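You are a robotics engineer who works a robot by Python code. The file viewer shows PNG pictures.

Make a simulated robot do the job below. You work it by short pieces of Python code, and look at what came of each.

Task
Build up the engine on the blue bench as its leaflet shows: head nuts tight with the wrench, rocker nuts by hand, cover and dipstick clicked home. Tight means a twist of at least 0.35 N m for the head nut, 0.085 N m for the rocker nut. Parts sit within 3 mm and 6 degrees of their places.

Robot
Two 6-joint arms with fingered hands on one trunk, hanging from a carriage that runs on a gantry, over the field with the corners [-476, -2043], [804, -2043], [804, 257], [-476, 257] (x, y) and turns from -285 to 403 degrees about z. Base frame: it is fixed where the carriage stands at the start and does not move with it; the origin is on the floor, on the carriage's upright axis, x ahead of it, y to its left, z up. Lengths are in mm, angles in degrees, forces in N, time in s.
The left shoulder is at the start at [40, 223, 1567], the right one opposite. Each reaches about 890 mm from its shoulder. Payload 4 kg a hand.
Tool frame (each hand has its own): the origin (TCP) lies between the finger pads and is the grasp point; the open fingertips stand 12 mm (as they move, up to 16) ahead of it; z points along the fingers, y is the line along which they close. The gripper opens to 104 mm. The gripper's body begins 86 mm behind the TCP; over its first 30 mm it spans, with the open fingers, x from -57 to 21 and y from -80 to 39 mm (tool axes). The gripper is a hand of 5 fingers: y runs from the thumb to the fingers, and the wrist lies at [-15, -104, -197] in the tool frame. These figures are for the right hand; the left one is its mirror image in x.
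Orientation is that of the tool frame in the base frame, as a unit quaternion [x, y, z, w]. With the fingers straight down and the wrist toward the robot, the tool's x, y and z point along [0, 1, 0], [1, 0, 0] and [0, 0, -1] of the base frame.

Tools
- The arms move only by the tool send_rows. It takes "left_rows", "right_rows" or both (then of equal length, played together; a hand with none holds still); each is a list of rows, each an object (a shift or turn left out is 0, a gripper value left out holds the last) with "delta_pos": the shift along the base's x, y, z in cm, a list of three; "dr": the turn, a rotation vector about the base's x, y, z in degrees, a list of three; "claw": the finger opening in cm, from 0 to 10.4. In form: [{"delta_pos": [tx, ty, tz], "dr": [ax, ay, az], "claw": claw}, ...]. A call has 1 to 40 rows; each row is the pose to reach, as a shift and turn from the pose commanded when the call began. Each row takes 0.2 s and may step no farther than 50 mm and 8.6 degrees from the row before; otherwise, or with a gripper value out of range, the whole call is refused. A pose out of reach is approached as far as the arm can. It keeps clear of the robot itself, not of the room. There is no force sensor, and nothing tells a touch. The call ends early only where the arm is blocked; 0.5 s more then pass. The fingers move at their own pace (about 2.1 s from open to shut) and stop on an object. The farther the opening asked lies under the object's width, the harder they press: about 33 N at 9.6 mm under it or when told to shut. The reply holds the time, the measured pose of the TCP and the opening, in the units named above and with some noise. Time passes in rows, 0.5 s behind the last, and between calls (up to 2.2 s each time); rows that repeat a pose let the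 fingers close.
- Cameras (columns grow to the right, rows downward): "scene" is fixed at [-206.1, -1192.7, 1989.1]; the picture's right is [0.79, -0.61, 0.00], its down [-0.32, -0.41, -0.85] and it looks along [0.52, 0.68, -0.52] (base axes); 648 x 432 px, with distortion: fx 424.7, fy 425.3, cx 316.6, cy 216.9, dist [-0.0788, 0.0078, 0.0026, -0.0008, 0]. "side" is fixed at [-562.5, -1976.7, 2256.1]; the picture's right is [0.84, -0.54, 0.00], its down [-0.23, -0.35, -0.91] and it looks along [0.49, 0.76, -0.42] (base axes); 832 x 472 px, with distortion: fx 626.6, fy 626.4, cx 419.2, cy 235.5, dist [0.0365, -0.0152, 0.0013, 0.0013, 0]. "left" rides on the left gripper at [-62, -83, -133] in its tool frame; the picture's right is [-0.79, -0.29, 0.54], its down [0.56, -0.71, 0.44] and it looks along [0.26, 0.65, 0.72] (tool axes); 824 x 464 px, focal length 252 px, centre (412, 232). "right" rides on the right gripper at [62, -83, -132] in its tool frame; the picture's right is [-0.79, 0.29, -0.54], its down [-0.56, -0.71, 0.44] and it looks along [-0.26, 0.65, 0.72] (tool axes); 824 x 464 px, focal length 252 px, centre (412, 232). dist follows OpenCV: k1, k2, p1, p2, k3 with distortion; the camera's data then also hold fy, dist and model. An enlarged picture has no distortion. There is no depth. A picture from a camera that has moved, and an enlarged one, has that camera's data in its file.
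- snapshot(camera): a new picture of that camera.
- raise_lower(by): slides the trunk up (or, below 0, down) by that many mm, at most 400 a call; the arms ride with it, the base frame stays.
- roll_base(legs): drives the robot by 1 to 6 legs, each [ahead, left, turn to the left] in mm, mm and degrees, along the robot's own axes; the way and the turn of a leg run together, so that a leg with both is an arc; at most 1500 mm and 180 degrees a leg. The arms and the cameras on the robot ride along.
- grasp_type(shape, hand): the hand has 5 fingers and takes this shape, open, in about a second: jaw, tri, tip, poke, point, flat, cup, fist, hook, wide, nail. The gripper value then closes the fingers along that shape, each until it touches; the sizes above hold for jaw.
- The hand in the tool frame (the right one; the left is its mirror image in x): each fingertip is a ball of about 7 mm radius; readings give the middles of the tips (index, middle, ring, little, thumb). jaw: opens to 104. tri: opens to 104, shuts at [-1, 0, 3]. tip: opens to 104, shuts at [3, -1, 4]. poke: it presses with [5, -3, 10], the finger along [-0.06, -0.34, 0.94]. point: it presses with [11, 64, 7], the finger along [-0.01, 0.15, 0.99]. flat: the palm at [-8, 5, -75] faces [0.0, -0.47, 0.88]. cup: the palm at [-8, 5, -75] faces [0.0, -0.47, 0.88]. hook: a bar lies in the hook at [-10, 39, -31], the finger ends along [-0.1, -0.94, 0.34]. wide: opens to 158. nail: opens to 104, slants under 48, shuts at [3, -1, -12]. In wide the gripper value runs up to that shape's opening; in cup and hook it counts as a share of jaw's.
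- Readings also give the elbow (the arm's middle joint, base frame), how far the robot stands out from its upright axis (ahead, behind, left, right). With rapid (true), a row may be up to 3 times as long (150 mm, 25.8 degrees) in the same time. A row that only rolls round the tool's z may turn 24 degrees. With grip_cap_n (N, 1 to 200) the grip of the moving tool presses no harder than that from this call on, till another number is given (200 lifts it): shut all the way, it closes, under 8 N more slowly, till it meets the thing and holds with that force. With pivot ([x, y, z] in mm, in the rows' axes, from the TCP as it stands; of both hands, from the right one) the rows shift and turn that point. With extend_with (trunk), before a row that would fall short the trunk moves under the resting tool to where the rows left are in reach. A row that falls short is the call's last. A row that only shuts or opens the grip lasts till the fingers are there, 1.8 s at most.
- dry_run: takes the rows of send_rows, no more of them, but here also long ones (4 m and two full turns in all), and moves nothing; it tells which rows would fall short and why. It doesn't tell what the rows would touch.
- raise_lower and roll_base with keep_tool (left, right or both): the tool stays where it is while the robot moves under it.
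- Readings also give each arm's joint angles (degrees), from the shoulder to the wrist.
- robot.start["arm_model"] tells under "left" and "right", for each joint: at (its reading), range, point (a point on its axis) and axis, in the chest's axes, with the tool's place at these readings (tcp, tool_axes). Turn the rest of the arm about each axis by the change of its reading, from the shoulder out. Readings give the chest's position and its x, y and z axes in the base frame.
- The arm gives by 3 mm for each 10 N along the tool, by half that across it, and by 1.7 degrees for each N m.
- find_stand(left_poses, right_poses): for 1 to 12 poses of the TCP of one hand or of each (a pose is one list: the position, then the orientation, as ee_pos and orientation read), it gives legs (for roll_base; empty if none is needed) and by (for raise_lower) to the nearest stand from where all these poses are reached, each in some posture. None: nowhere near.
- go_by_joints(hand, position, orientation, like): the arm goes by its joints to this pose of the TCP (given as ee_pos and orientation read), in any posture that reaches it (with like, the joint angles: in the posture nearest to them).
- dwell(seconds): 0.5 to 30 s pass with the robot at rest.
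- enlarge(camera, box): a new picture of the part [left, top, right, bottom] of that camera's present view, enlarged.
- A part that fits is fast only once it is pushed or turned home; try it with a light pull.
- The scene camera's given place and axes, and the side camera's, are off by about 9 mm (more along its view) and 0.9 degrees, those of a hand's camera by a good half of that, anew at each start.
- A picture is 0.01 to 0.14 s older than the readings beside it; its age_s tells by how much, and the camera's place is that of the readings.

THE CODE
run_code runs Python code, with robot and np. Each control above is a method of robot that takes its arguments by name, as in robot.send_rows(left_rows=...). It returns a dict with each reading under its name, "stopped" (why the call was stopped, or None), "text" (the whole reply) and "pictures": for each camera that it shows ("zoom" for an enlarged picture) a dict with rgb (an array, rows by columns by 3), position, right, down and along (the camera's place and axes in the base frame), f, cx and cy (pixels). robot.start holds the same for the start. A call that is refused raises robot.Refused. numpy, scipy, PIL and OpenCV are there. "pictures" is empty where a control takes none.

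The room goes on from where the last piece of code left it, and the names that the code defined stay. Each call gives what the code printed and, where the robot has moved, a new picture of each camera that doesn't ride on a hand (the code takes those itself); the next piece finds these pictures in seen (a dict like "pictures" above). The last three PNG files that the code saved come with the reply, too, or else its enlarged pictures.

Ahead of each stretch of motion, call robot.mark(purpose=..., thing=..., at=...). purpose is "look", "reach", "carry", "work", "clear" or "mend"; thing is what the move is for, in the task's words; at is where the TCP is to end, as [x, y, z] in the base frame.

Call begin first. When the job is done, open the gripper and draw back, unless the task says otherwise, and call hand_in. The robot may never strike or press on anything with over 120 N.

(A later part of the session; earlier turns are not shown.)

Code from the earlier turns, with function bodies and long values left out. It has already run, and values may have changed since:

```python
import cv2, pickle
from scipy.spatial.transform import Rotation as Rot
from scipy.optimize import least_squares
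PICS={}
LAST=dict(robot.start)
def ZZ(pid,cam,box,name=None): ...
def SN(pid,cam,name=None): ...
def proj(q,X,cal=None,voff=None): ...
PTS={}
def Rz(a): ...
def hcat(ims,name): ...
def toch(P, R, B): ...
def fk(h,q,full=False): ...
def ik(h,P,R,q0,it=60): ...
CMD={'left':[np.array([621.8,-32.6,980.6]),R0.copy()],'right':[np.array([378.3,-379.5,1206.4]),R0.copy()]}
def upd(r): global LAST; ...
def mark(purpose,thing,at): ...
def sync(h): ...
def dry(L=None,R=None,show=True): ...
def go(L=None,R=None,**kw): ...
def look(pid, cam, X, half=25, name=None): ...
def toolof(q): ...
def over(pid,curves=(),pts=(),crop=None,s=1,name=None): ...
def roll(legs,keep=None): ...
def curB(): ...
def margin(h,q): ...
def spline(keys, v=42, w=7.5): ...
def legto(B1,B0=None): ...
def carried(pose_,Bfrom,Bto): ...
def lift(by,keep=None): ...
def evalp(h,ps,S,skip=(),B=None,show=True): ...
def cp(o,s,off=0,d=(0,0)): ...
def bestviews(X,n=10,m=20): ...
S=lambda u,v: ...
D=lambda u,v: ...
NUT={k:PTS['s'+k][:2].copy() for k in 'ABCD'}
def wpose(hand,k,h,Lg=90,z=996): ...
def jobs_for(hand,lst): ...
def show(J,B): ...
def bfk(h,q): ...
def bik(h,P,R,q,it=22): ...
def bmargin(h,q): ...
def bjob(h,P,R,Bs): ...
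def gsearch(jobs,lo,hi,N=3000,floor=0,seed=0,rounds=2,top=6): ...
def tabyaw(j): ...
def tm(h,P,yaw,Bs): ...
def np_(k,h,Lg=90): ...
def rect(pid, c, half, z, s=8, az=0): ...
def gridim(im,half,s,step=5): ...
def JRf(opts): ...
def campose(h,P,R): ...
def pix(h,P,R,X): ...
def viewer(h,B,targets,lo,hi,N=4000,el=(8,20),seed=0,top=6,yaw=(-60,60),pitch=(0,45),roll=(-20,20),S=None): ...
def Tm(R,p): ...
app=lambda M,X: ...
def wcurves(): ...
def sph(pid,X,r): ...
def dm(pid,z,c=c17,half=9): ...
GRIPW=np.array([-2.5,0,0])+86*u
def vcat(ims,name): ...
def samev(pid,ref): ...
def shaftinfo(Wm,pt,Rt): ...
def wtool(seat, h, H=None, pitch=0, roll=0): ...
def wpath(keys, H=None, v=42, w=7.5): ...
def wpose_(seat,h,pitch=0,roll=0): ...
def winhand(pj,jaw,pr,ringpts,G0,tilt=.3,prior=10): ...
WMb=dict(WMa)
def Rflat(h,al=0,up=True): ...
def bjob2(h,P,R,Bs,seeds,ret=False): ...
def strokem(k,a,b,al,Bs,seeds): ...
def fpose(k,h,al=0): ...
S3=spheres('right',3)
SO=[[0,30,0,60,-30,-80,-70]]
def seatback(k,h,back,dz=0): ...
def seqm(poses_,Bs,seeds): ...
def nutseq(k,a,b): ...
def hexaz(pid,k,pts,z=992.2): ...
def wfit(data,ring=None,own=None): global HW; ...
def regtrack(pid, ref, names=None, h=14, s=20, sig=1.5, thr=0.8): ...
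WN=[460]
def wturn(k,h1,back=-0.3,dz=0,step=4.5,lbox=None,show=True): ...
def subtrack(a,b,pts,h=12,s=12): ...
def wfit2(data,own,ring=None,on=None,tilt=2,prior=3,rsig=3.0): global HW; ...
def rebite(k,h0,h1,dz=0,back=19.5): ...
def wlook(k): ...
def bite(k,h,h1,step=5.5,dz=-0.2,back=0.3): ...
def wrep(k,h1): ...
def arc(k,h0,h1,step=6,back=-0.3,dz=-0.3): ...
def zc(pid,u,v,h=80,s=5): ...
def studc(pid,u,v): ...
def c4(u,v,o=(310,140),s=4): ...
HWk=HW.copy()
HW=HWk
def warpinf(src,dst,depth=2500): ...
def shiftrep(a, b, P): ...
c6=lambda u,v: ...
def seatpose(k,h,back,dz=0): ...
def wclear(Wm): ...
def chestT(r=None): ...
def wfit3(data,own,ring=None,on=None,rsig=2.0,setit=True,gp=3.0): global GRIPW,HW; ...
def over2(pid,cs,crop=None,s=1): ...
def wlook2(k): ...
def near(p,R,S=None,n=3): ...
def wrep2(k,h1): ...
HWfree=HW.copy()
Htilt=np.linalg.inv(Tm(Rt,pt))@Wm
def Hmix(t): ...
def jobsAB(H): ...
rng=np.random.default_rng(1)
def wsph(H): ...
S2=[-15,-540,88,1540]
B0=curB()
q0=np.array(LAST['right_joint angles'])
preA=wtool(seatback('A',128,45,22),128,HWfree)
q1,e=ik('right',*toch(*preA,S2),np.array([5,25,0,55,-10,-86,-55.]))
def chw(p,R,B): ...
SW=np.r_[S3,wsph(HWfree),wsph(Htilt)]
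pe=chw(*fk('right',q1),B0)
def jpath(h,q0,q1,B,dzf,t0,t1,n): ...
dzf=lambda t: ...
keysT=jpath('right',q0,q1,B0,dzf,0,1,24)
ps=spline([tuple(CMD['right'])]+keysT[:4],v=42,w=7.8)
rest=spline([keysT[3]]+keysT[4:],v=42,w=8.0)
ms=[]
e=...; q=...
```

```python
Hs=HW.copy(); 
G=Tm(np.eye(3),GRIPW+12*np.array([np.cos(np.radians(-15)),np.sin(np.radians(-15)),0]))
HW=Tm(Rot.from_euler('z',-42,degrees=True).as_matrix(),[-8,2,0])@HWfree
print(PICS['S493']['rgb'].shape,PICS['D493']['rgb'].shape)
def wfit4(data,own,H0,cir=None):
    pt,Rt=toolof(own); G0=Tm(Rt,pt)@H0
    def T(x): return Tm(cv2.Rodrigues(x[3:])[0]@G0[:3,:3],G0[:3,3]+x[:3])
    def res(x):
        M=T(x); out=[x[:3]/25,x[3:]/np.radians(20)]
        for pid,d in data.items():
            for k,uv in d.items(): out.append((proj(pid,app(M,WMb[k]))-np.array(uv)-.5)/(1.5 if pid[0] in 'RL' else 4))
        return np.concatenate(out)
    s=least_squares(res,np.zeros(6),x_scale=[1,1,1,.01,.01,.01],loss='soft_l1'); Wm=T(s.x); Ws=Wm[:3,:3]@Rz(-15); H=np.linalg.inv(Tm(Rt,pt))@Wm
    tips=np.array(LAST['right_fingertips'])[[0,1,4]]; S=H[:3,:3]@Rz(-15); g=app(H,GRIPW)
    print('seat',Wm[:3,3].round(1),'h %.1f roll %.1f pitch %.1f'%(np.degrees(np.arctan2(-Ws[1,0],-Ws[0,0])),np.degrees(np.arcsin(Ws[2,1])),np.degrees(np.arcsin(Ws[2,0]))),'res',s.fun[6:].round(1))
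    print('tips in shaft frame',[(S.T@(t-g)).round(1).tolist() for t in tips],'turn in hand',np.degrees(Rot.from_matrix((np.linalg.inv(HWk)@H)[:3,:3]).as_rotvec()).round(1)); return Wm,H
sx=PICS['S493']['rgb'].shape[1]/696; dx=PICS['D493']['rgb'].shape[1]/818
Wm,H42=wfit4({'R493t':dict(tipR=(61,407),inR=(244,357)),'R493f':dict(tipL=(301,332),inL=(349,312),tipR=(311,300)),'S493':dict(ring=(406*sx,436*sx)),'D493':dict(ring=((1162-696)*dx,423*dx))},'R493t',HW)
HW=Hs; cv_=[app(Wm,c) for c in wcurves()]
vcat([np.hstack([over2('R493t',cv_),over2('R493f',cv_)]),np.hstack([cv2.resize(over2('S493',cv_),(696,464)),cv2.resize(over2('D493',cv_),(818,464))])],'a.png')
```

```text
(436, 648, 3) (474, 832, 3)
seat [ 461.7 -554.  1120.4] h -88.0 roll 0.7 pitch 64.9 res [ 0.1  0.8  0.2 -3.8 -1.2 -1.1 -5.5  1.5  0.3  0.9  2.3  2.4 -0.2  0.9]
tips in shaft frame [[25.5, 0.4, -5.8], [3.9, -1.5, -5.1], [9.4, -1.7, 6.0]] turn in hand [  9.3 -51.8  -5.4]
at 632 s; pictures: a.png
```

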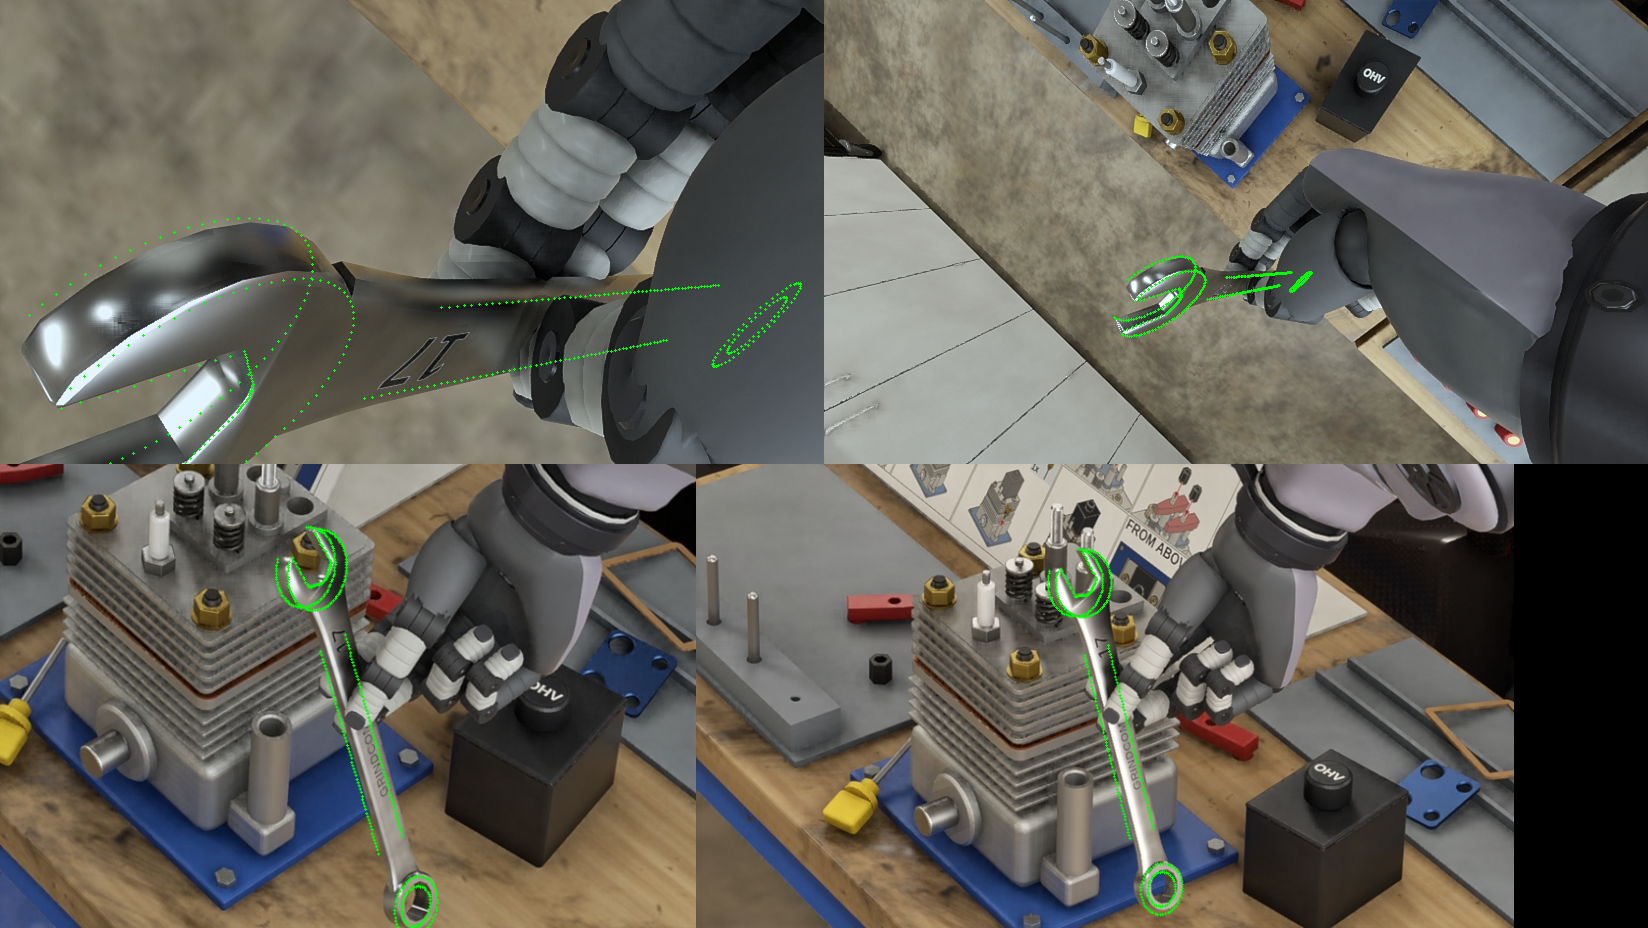

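```python
HW=HWfree.copy()
def gpose(g,h,pitch=0,roll=0,H=None):
    H=HW if H is None else H; K=wpose_([0,0,0],h,pitch,roll); K[:3,3]=np.array(g)-K[:3,:3]@G[:3,3]; M=K@np.linalg.inv(H); return M[:3,3],M[:3,:3]
tg=gpose([535,-665,950],-125)
ps=spline([tuple(CMD['right']),tg],v=34,w=7); SW=np.r_[S3,wsph(HWfree),wsph(Htilt),wsph(H42)]; evalp('right',ps,SW)
mark('mend','wrench, settling the grip',tg[0]); go(None,ps,cap=12)
def glook():
    WN[0]+=1; i=WN[0]; ZZ('R%dt'%i,'right',[270,150,570,420]); look('D%d'%i,'side',CMD['right'][0],half=110)
    vcat([np.hstack([PICS['R%dt'%i]['rgb'],cv2.resize(PICS['D%d'%i]['rgb'],(818,464))])],'a.png'); print('pics',i,'t',LAST['t'],np.array(LAST['right_fingertips'])[[0,1,4]].tolist(),LAST['right_finger_gap']); return i
glook()
```

```text
[ 481. -595. 1032.] 25 m 18 step 8 (np.float64(46.7), 'engine') [-44.  36.   0. 111.  62. -60.  57.]
[ 496. -612. 1012.] 18 m 22 step 8 (np.float64(54.0), 'engine') [-40.  37.   0. 102.  69. -62.  55.]
[ 510. -629.  992.] 9 m 23 step 10 (np.float64(62.9), 'tube') [-36.  37.   0.  93.  74. -66.  52.]
[ 525. -646.  972.] -5 m 24 step 11 (np.float64(50.8), 'bench') [-31.  36.   0.  81.  78. -70.  49.]
[ 539. -664.  951.] -27 m 25 step 14 (np.float64(38.2), 'cover') [-23.  35.   0.  67.  79. -75.  45.]
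min margin 18.4 max step 14 min clear 38.2
right t 633.7 pos [ 538.7 -665.6  952.5] yaw -27.7 err [-0.69 -1.93  1.04] [-0.06  0.4   0.08] gap 0.0 q [-24, 35, 0, 67, 80, -75, 45]
pics 494 t 633.7 [[6.6, 7.2, 2.8], [-9.5, 5.3, 2.7], [-0.9, -6.7, 2.7]] 0.0
at 634 s; pictures: scene, side, a.png
```

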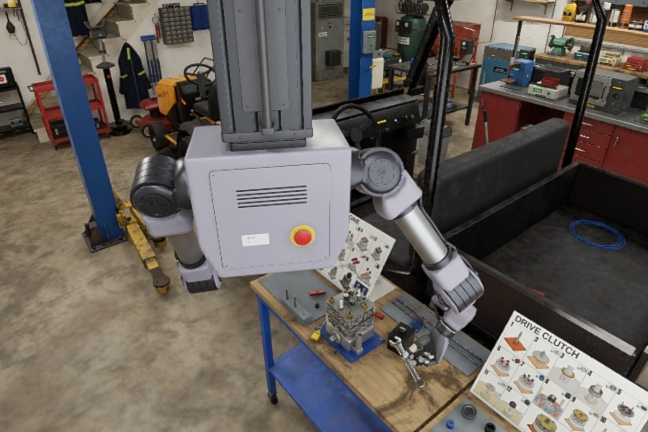

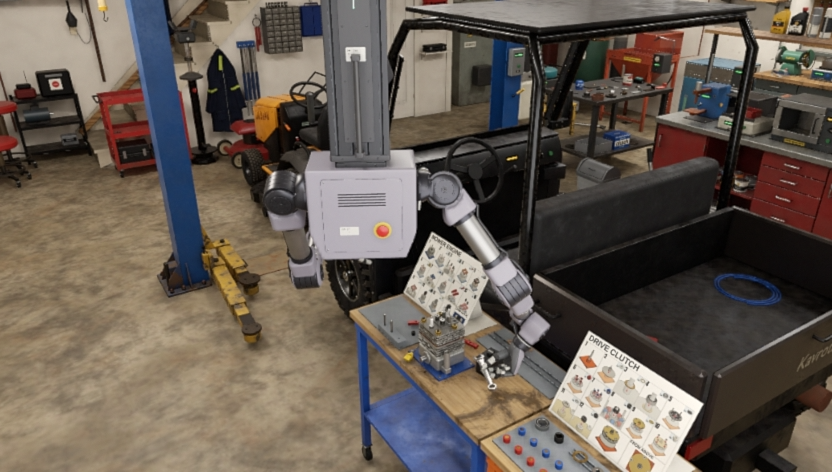

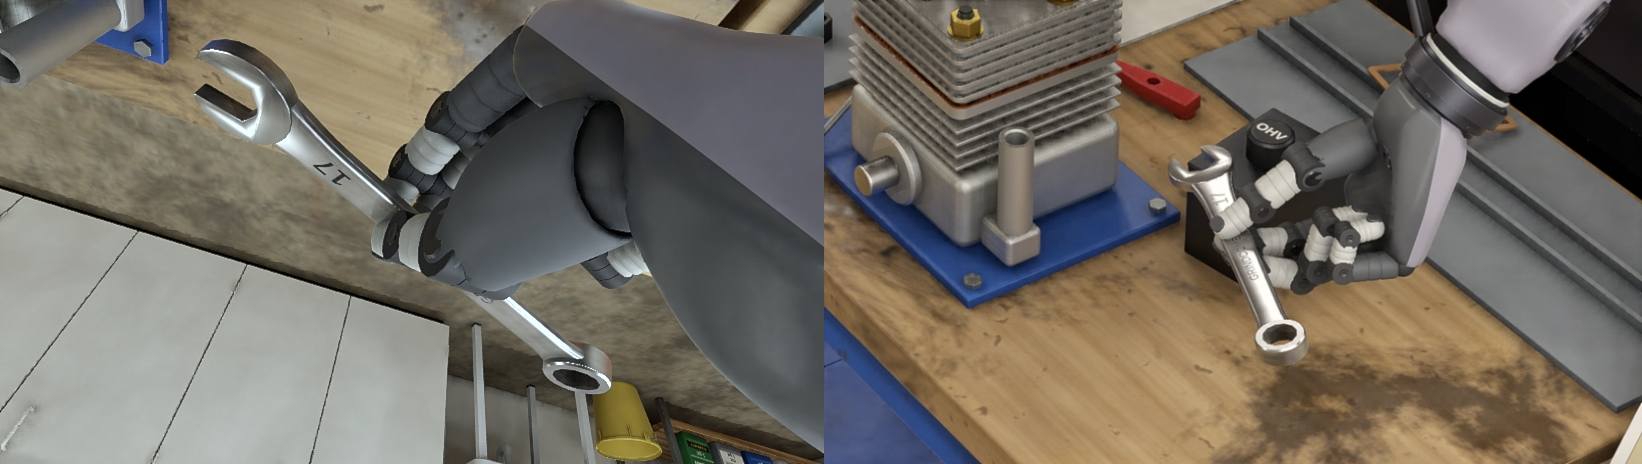

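```python
ZZ('R494j','right',[245,120,395,230]); ZZ('R494r','right',[420,330,570,440])
upd(robot.dwell(seconds=1.5)); i=glook(); ZZ('R495j','right',[245,120,395,230]); ZZ('R495r','right',[420,330,570,440]); ZZ('R495u','right',[320,205,470,315])
vcat([np.hstack([PICS['R494j']['rgb'],PICS['R494r']['rgb']]),np.hstack([PICS['R495j']['rgb'],PICS['R495r']['rgb']]),PICS['R495u']['rgb']],'a.png')
```

```text
pics 495 t 635.2 [[5.7, 7.0, 4.1], [-9.5, 5.3, 2.7], [-0.9, -6.7, 2.7]] 0.0
at 635 s; pictures: scene, side, a.png
```

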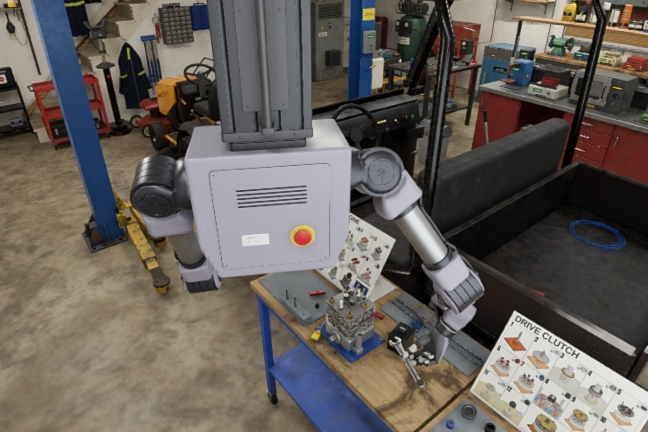

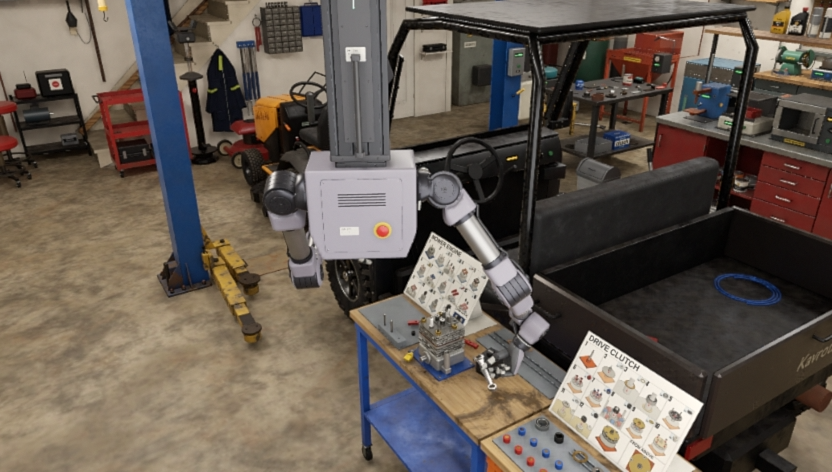

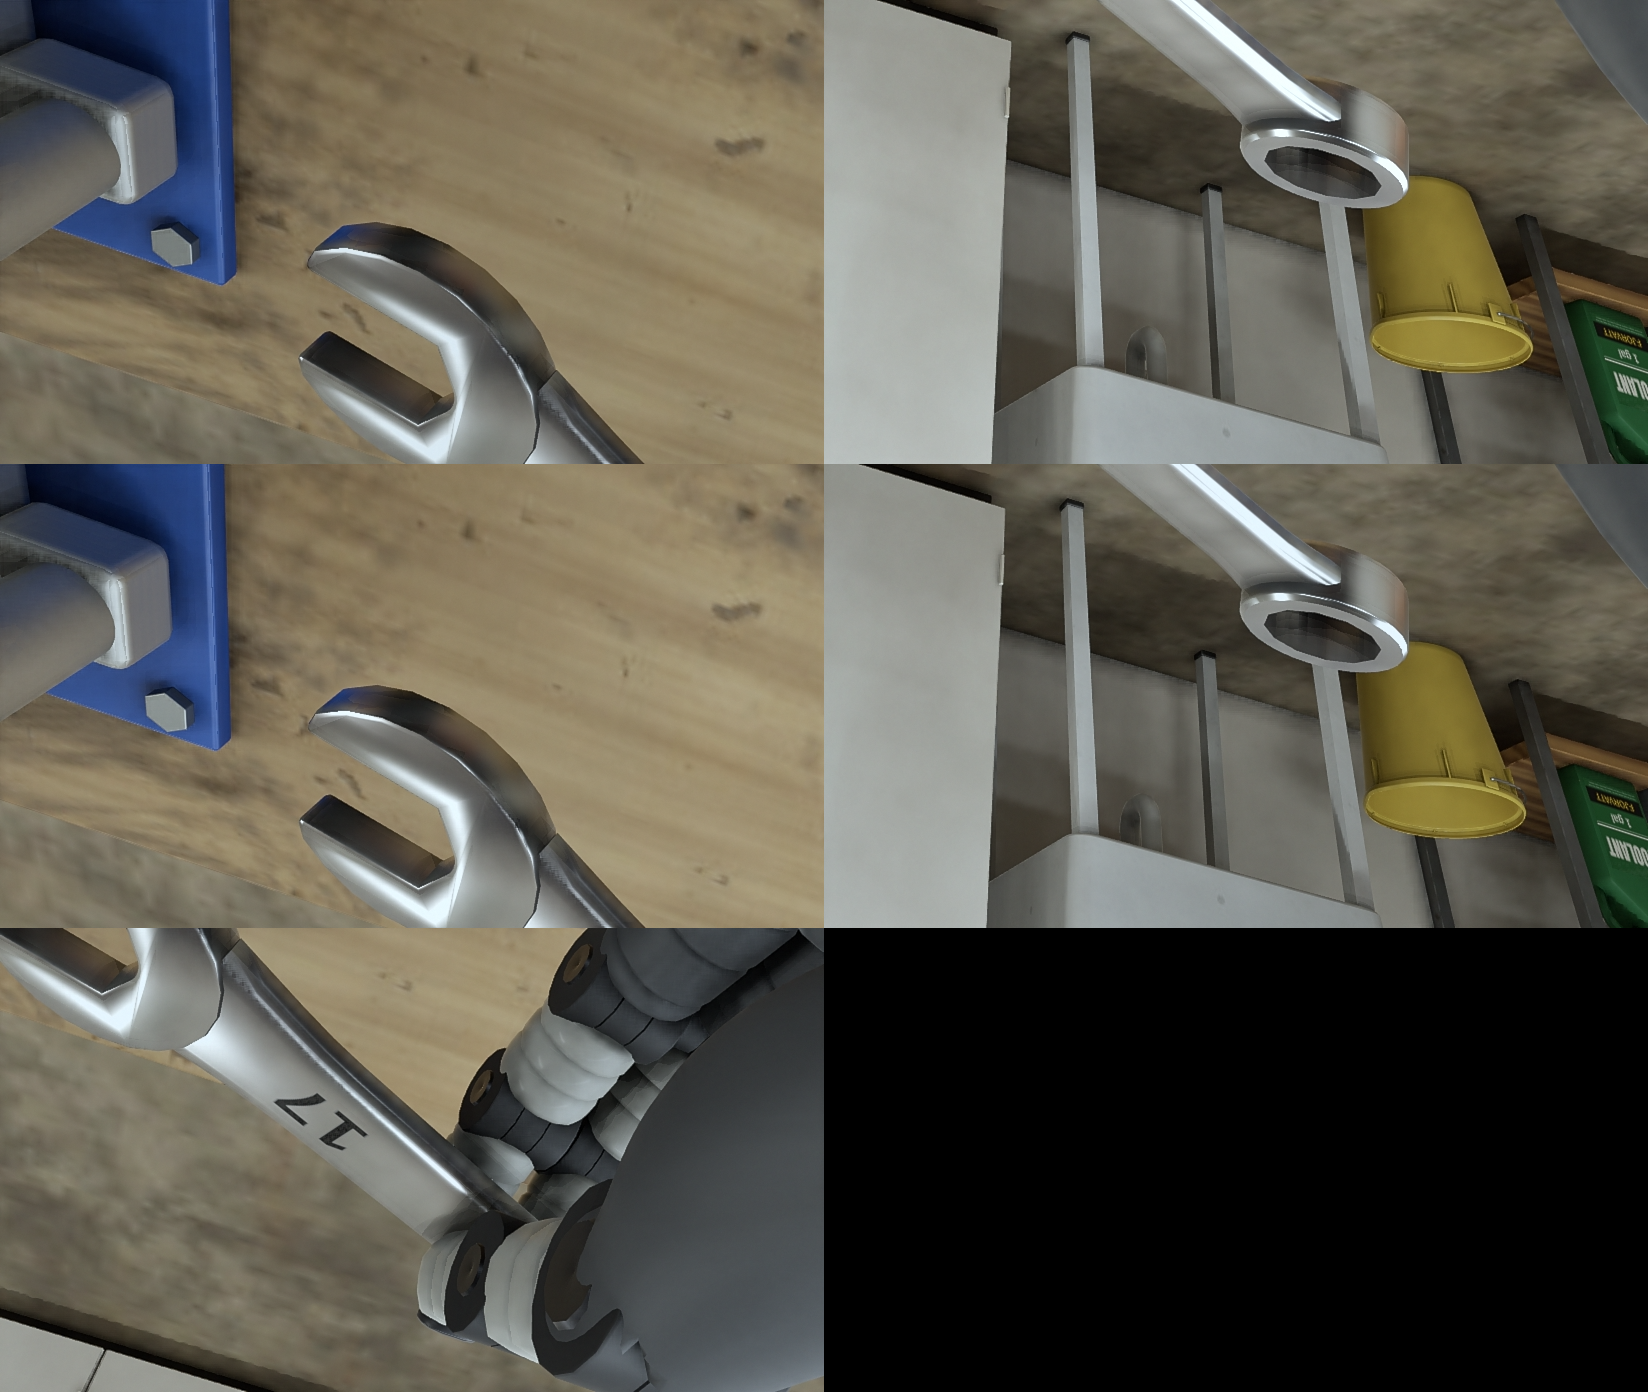

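```python
DS={482:({'R482j':dict(tipR=(381.5,165.5),tipL=(360.5,267),inL=(484,331.5),inR=(512.2,239.8)),'L482':dict(inR=(367.2,163.8),inL=(494.5,157.2),tipR=(321.2,218.5)),'R482r':dict(ring=(487,235))}),
483:{'R483j':dict(tipR=(498,119),tipL=(448,216),inL=(559,297),inR=(611,217)),'L483':dict(inR=(364,164),inL=(489,154),tipR=(318,218)),'R483r':dict(ring=(423,328))},
485:{'R485j':dict(tipR=(444,165),tipL=(385,263),inL=(491,351),inR=(552,266)),'L485':dict(inR=(377,121),inL=(502,109),tipR=(331,172),tipL=(469,164)),'R485r':dict(ring=(373,256))},
486:{'R486j':dict(tipR=(375,235),tipL=(316,333),inL=(447,420),inR=(511,334)),'L486':dict(inR=(380,91),tipR=(341,126),tipL=(492,111)),'R486r':dict(ring=(390,137))},
487:{'R487j':dict(tipR=(376,228),tipL=(319,328),inL=(451,411),inR=(511,326)),'L487':dict(inR=(373,168),inL=(510,154),tipR=(342,219)),'R487r':dict(ring=(391,140))},
488:{'R488j':dict(tipR=(382,225),tipL=(324,333),inL=(458,406),inR=(516,320)),'L488':dict(tipL=(454,278),inL=(524,218.5),tipR=(327,271)),'R488r':dict(ring=(411,139))},
491:{'R491j':dict(tipR=(339,253),tipL=(300,362),inL=(436,427),inR=(481,339)),'L491':dict(tipL=(402,290),inL=(525,243)),'R491r':dict(ring=(461,118))}}
names=['tipR','tipL','inL','inR','ring']; ids=list(DS); G0s=[Tm(*toolof('R%dj'%i)[::-1])@HWfree for i in ids]
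def unp(x):
    M={k:WMb[k]+x[3*j:3*j+3] for j,k in enumerate(names)}; Ts=[Tm(cv2.Rodrigues(x[15+6*j+3:15+6*j+6])[0]@G0s[j][:3,:3],G0s[j][:3,3]+x[15+6*j:15+6*j+3]) for j in range(len(ids))]; return M,Ts
def res(x):
    M,Ts=unp(x); out=[x[:15]/np.tile([.8,.5,.3],5)]
    for i,T in zip(ids,Ts):
        for pid,d in DS[i].items():
            for k,uv in d.items(): out.append((proj(pid,app(T,M[k]))-np.array(uv)-.5)/1.2)
    return np.concatenate(out)
s=least_squares(res,np.zeros(15+6*len(ids)),loss='soft_l1',x_scale=np.r_[np.ones(15),np.tile([1,1,1,.01,.01,.01],len(ids))]); M_,Ts=unp(s.x)
print({k:v.round(2).tolist() for k,v in M_.items()},np.sqrt(np.mean(s.fun[15:]**2)))
WMb0=dict(WMb); WMb.update(M_)
for i,T in zip(ids,Ts):
    own={p:d for p,d in DS[i].items() if p[0]=='R'}; print(i,T[:3,3].round(1),end=' own: '); wfit4(own,'R%dj'%i,HWfree)
Wm,Hn=wfit4({'R495j':dict(tipR=(308,264),tipL=(301,358),inL=(419,425),inR=(441,343)),'R495r':dict(ring=(499,169))},'R495j',HWfree)
```

```text
{'tipR': [12.88, -9.32, 4.0], 'tipL': [13.11, 9.39, 4.02], 'inL': [-5.62, 8.72, 3.97], 'inR': [-5.68, -8.76, 4.0], 'ring': [-179.18, 47.31, 6.2]} 1.5168944699635747
482 [ 516.9 -472.3  981.6] own: seat [ 517.3 -472.4  982.2] h -95.7 roll -3.2 pitch -3.5 res [-0.  -0.5 -0.   0.7  0.2 -0.6 -0.1  0.4 -0.   0. ]
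tips in shaft frame [[16.5, 0.9, -5.4], [1.3, -1.5, -4.3], [9.0, 1.2, 8.0]] turn in hand [-0.2  0.8 -2.1]
483 [ 516.3 -471.5  982.4] own: seat [ 516.  -471.6  982.1] h -96.9 roll -2.0 pitch -5.3 res [-0.7  0.1  0.2 -0.1  0.4  0.9  0.1 -1.1 -0.1  0. ]
tips in shaft frame [[22.2, 1.4, -6.0], [7.6, -3.1, -6.4], [13.6, 0.6, 6.5]] turn in hand [  1.3   6.2 -10.4]
485 [ 513.9 -475.1  991.4] own: seat [ 511.3 -475.1  988.4] h -92.5 roll 1.1 pitch -1.8 res [ 1.5  0.6 -0.4 -1.3 -1.  -0.7 -0.1  1.4  0.3 -0. ]
tips in shaft frame [[20.7, -0.4, -4.0], [6.3, -5.9, -4.7], [11.5, -1.1, 8.2]] turn in hand [  4.8   7.4 -14.1]
486 [ 506.  -469.7 1003.5] own: seat [ 506.6 -469.8 1004.3] h -87.1 roll 2.1 pitch 12.0 res [-0.7  0.2 -0.4  1.   1.9 -2.6  0.2 -0.2 -0.2  0.2]
tips in shaft frame [[20.4, 1.5, -7.1], [6.2, -3.8, -4.6], [14.2, 0.9, 6.8]] turn in hand [ -0.1  -4.5 -13.8]
487 [ 508.7 -465.   987.8] own: seat [ 508.5 -465.1  987.6] h -88.1 roll -0.2 pitch -0.4 res [ 0.2  0.4 -0.4  0.1 -0.2 -1.1  0.2  0.2  0.1  0. ]
tips in shaft frame [[20.3, 1.2, -6.2], [6.0, -4.1, -3.9], [13.9, 0.6, 7.7]] turn in hand [  0.5  -3.9 -13.5]
488 [ 500.5 -449.8  984.8] own: seat [ 501.1 -449.7  985.2] h -105.1 roll 1.4 pitch -1.0 res [ 0.2  0.6  0.2 -1.9 -1.1  1.2  0.2 -0.3  0.1 -0.1]
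tips in shaft frame [[20.8, 1.7, -5.1], [6.5, -3.1, -2.7], [14.3, 2.1, 8.7]] turn in hand [  3.6  -4.4 -12. ]
491 [ 499.6 -449.4  984.9] own: seat [ 500.8 -450.6  986.9] h -131.0 roll -1.7 pitch 0.3 res [ 0.3  1.2 -0.3 -1.5 -0.2  0.5  0.1 -0.4  0.1 -0. ]
tips in shaft frame [[20.2, 3.6, -5.9], [5.5, -0.1, -3.4], [14.0, 3.9, 8.0]] turn in hand [ 0.6 -4.7 -7.4]
seat [ 567.2 -597.2  946. ] h -113.8 roll -10.8 pitch -5.0 res [ 1.8  0.2 -1.6 -0.2  0.2 -0.7 -0.4  0.5  0.1 -0. ]
tips in shaft frame [[19.3, 3.6, -6.8], [4.2, 1.0, -6.1], [11.9, 2.1, 6.5]] turn in hand [-7.5  3.1 -2.4]
at 635 s; pictures: none, as the robot has not moved
```

```python
HW=Hn.copy(); sync('right')
b=np.array([[-44,-510,80,1525],[-66,-593,86,1480],[-3,-559,92,1556],[-23,-515,93,1538.],[-56,-371,67,1501]]); Bs=np.r_[b,b[rng.integers(5,size=2000)]+rng.normal(size=(2000,4))*[50,60,8,35]]
m1,Q1=seqm(jobsAB(Hn),Bs,SO); m2,_=seqm(jobsAB(HWfree),Bs,SO)
sc=np.minimum(m1,m2+3); ix=np.argsort(-sc)[:14]
for j in ix: print(Bs[j].round(0),m1[j].round(0),m2[j].round(0))
print([near(*x,n=1)[0][:2] for x in jobsAB(Hn)])
```

```text
[ -60. -439.   72. 1477.] 19.0 15.0
[ -62. -467.   76. 1471.] 18.0 15.0
[ -21. -489.   82. 1512.] 18.0 16.0
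[ -25. -468.   82. 1527.] 18.0 14.0
[  -1. -514.   90. 1534.] 17.0 15.0
[  -2. -492.   88. 1546.] 18.0 14.0
[  -2. -485.   84. 1542.] 16.0 16.0
[ -47. -477.   81. 1495.] 19.0 13.0
[ -22. -531.   85. 1488.] 16.0 14.0
[ -46. -433.   71. 1501.] 16.0 18.0
[ -34. -418.   72. 1526.] 16.0 17.0
[ -18. -475.   79. 1516.] 15.0 18.0
[ -28. -407.   72. 1519.] 15.0 14.0
[  -0. -492.   84. 1528.] 15.0 16.0
[(61.4, 'engine'), (33.5, 'engine'), (34.3, 'engine'), (36.7, 'engine'), (39.1, 'engine'), (66.5, 'P2'), (40.4, 'engine'), (33.3, 'engine'), (22.3, 'engine'), (15.8, 'engine')]
at 635 s; pictures: none, as the robot has not moved
```

```python
S2=[-21,-485,82,1515]; B0=curB(); q0=np.array(LAST['right_joint angles'])
preA=wtool(seatback('A',128,60,32),128); q1,e=ik('right',*toch(*preA,S2),np.array([-38,10,0,109,-26,-41,-122.])); print(q1.round(0),e,margin('right',q1))
SW=np.r_[S3,wsph(HW)]
dzf=lambda t: np.array([0,0,45*np.sin(np.pi*min(1,t*1.2))])
keysT=jpath('right',q0,q1,B0,dzf,0,1,24); ps=spline([tuple(CMD['right'])]+keysT,v=42,w=8.0)
q=q0; ms=[]
for p,R,_ in ps:
    q,e=ik('right',*toch(p,R,B0),q); ms.append((round(margin('right',q)),round(near(p,R,SW,1)[0][0])))
print(len(ps),ms,q.round(0),ps[-1][0]); print([p.round(0).tolist() for p,_,_ in ps[::4]])
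for t in np.linspace(0,1,7):
    B=np.array(B0)+(np.array([*S2[:3],B0[3]])-B0)*t; p,R=carried(ps[-1][:2],B0,B); print(B.round(0),p.round(0),near(p,R,SW,1)[0][:2],carried(CMD['left'],B0,B)[0].round(0))
print(dry(None,ps,show=False))
```

```text
[ -37.   -2.    0.  106.  -55.  -40. -110.] 0.04779338673222687 11.225887136546632
30 [(25, 63), (26, 76), (26, 80), (26, 78), (27, 78), (27, 77), (28, 78), (29, 79), (28, 81), (28, 80), (27, 78), (27, 77), (27, 75), (27, 72), (27, 68), (27, 65), (27, 63), (27, 60), (26, 58), (25, 58), (23, 61), (22, 64), (20, 71), (19, 70), (17, 67), (16, 70), (15, 74), (14, 74), (12, 74), (11, 76)] [ -37.   -2.    0.  106.  -55.  -40. -110.] [ 646.59 -505.37 1121.81]
[[533.0, -672.0, 950.0], [524.0, -694.0, 944.0], [534.0, -702.0, 942.0], [561.0, -694.0, 946.0], [595.0, -667.0, 958.0], [628.0, -625.0, 984.0], [648.0, -573.0, 1026.0], [649.0, -519.0, 1102.0]]
[ 165. -561.   60. 1617.] [ 647. -505. 1122.] (76.0, 'rs2') [ 416. -128. 1170.]
[ 134. -549.   64. 1617.] [ 611. -463. 1122.] (53.5, 'rs2') [ 358. -100. 1170.]
[ 103. -536.   68. 1617.] [ 574. -420. 1122.] (44.2, 'rs2') [ 298.  -75. 1170.]
[  72. -523.   71. 1617.] [ 534. -378. 1122.] (53.6, 'plug') [ 238.  -51. 1170.]
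[  41. -510.   75. 1617.] [ 493. -337. 1122.] (64.7, 'rs2') [ 177.  -28. 1170.]
[  10. -498.   78. 1617.] [ 451. -296. 1122.] (82.8, 'plug') [ 115.   -8. 1170.]
[ -21. -485.   82. 1617.] [ 406. -256. 1122.] (113.9, 'plug') [  54.   10. 1170.]
dry(30): right hand would fall short: row 24, 25, 26, 27, 28, 29, 30 (row 24: joint 6 at its end (1 is at the shoulder); short by 5.0 mm and 69.0 degrees; another posture of the arm reaches the last pose; with extend_with the robot looks for a place from which the rows are in reach)
False
at 635 s; pictures: scene, side
```

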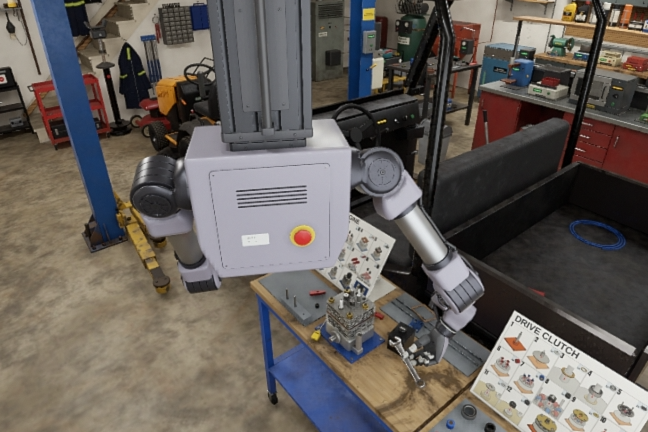

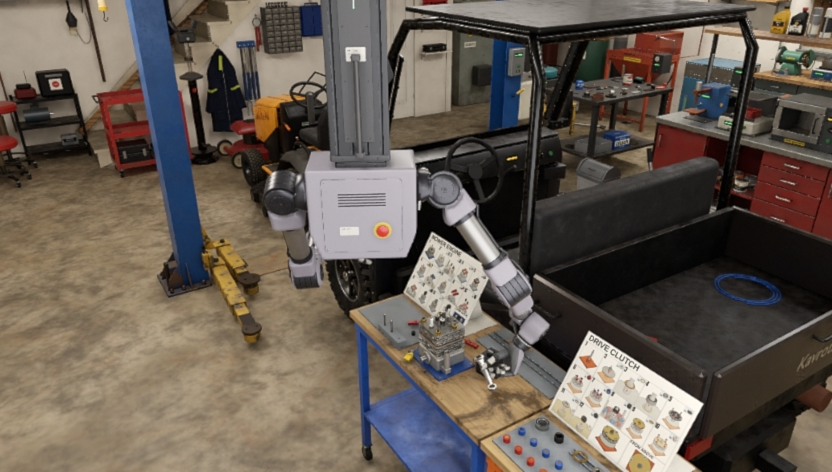

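```python
def torows(h,ps):
    p0,Rc=CMD[h]; rows=[]; prev=np.zeros(3)
    for p,R,c in ps:
        v=np.degrees(Rot.from_matrix(R@Rc.T).as_rotvec()); n=np.linalg.norm(v)
        if n>1e-6:
            alt=v*(n-360)/n
            if np.linalg.norm(alt-prev)<np.linalg.norm(v-prev): v=alt
        prev=v; row={'delta_pos':((p-p0)/10).tolist(),'dr':v.tolist()}
        if c is not None: row['claw']=c/10
        rows.append(row)
    return rows
print([round(np.linalg.norm(r['dr'])) for r in torows('right',ps)]); print(dry(None,ps,show=True))
```

```text
[8, 16, 24, 31, 39, 47, 55, 63, 71, 78, 86, 94, 102, 109, 117, 125, 132, 140, 147, 155, 162, 169, 176, 183, 190, 196, 202, 208, 214, 219]
dry(30): every row is in reach
True
at 635 s; pictures: scene, side
```

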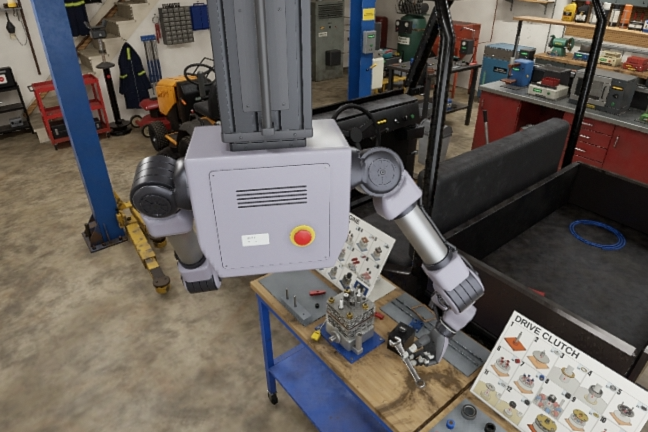

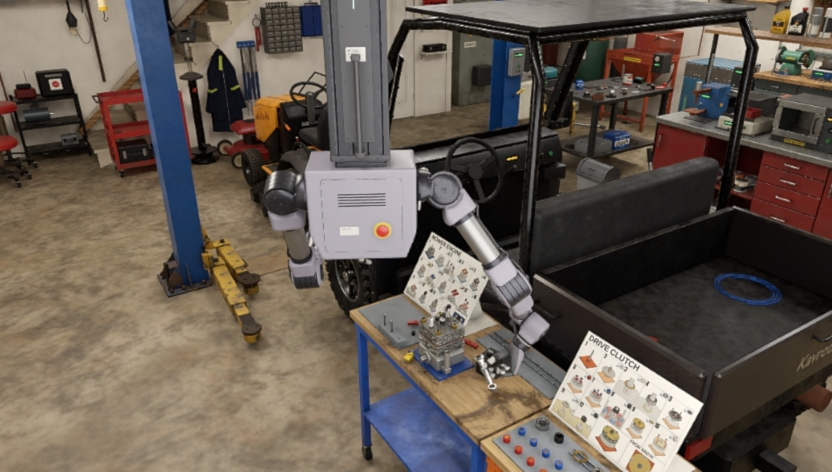

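```python
mark('carry','wrench to head nut A',wtool(seatback('A',128,25,2),128)[0]); go(None,ps,cap=13); glook()
```

```text
right t 641.5 pos [ 648.1 -502.7 1122.7] yaw -99.0 err [1.51 2.67 0.89] [-0.33  0.05  0.23] gap 0.0 q [-37, -2, 0, 106, -55, -40, -110]
pics 496 t 641.5 [[5.3, 7.1, 3.3], [-9.4, 6.3, 3.5], [-0.9, -6.7, 2.7]] 0.0
at 642 s; pictures: scene, side, a.png
```

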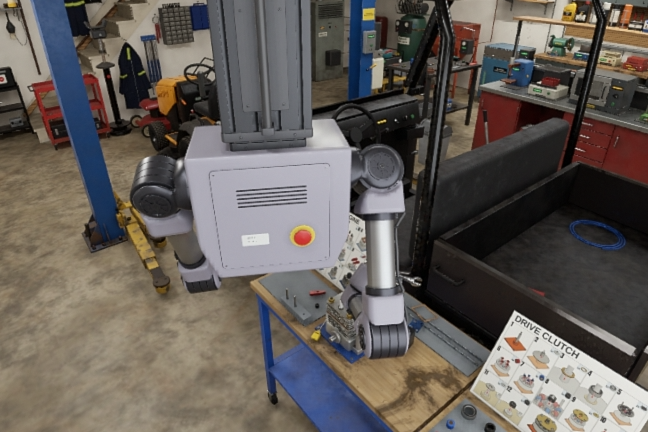

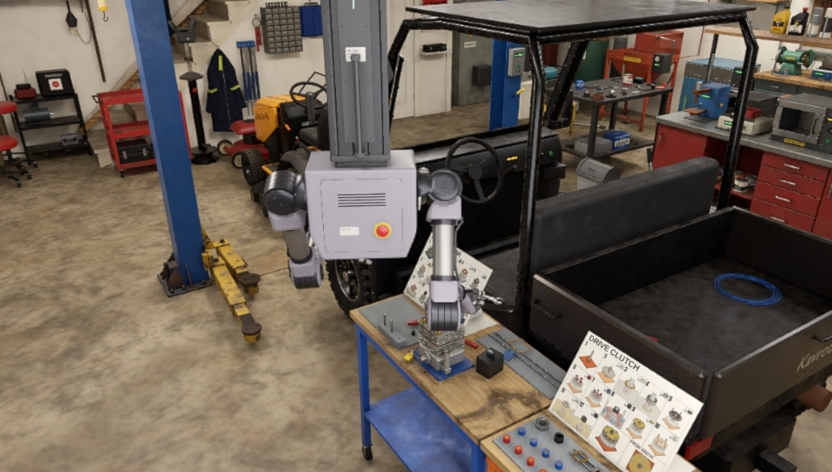

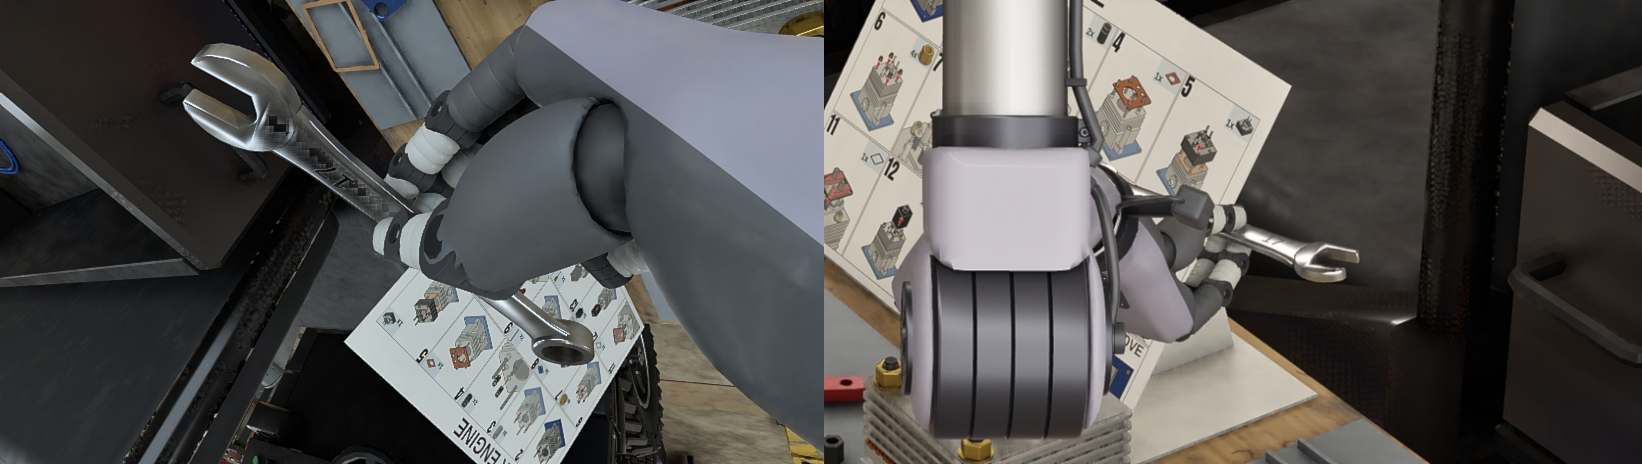

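```python
roll([legto(S2)]); lift(float(S2[3]-curB()[3])); sync('right'); sync('left')
def wlook3(k):
    WN[0]+=1; i=WN[0]; ZZ('R%dj'%i,'right',[225,130,375,240]); ZZ('R%dr'%i,'right',[420,310,570,420]); ZZ('R%dt'%i,'right',[320,205,470,315]); SN('R%df'%i,'right')
    vcat([np.hstack([PICS['R%dj'%i]['rgb'],PICS['R%dr'%i]['rgb']]),np.hstack([PICS['R%dt'%i]['rgb'],PICS['R%df'%i]['rgb']])],'a.png'); print('pics',i,'t',LAST['t'],np.array(LAST['right_fingertips'])[[0,1,4]].tolist(),LAST['chest position']); return i
wlook3('A')
```

```text
left t 643.4 pos [  53.6   12.2 1169.9] yaw 4.7 err [ 1.24  1.36 -0.5 ] [-0.03  0.08  0.05] gap 22.3 q [16, -5, 0, 82, 72, -81, -77]
right t 643.4 pos [ 404.7 -254.9 1122.1] yaw -77.2 err [ 0.95  2.22 -0.31] [-0.13 -0.11 -0.12] gap 0.0 q [-37, -2, 0, 106, -55, -40, -110]
chest [ -24.3 -484.2 1617.6] 81.76
left t 645.2 pos [  53.   11. 1068.] yaw 4.7 err [0.64 0.16 1.1 ] [-0.03  0.08  0.05] gap 22.3 q [16, -5, 0, 83, 72, -81, -77]
right t 645.2 pos [ 404.1 -253.7 1019.6] yaw -77.6 err [0.35 3.42 0.69] [-0.21 -0.07  0.06] gap 0.0 q [-37, -2, 0, 106, -55, -40, -110]
pics 497 t 645.2 [[5.3, 7.1, 3.3], [-9.4, 6.3, 3.5], [0.0, -6.7, 3.6]] [-24.8, -483.7, 1514.1]
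at 645 s; pictures: scene, side, a.png
```

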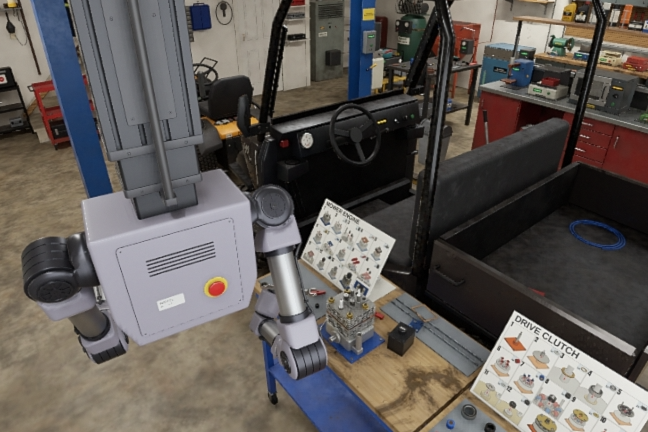

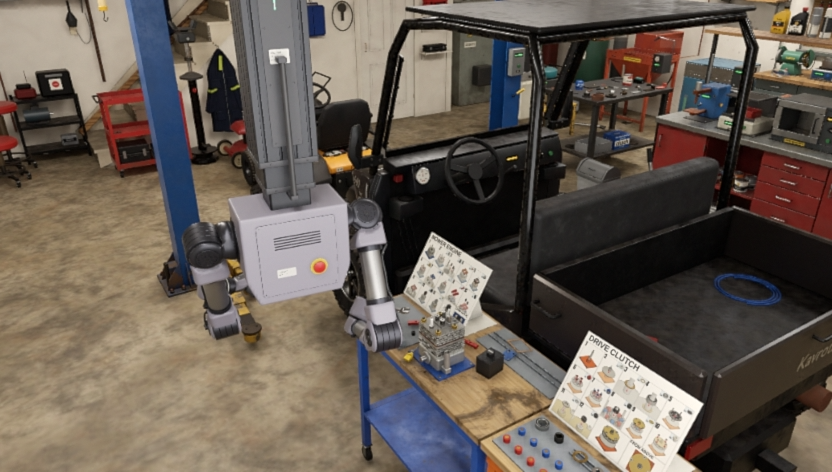

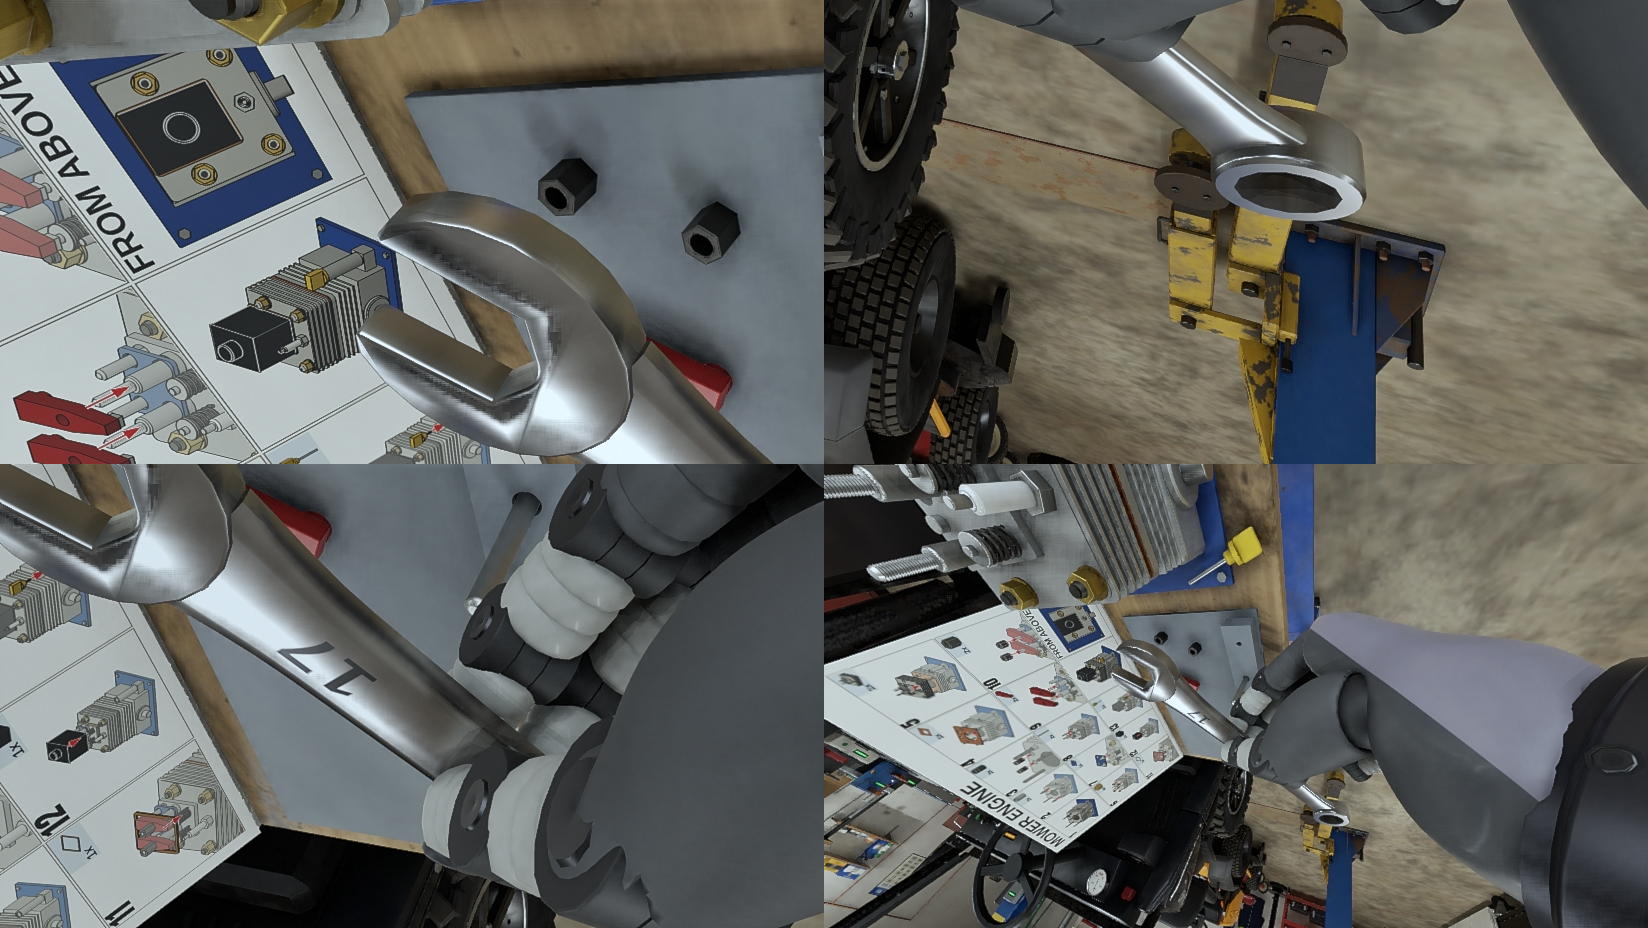

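```python
look('R497a','right',(*NUT['A'],990),half=16); look('R497b','right',(*NUT['B'],990),half=16); look('R497c','right',PTS['Fplug'],half=45)
vcat([np.hstack([np.array(over('R497a',pts=[PTS['sA']])),np.array(over('R497b',pts=[PTS['sB']]))]),np.array(over('R497c',pts=[PTS[k] for k in ('Fplug','Fr1','Fr2','Fv1','Fv2')]))],'a.png')
Wm,Hn=wfit4({'R497j':dict(tipR=(380,237),tipL=(360,333),inL=(493,401),inR=(517,315)),'R497r':dict(ring=(466,192))},'R497j',HW)
```

```text
seat [ 450.6 -313.3 1022.8] h 125.2 roll 3.8 pitch 5.0 res [-0.1  0.8 -0.   0.1 -1.5 -3.4  1.5  0.1  0.1  0.1]
tips in shaft frame [[18.3, -0.1, -4.7], [3.7, -1.7, -3.7], [13.1, 0.8, 9.1]] turn in hand [-5.4 -2.7 -4.4]
at 645 s; pictures: a.png
```

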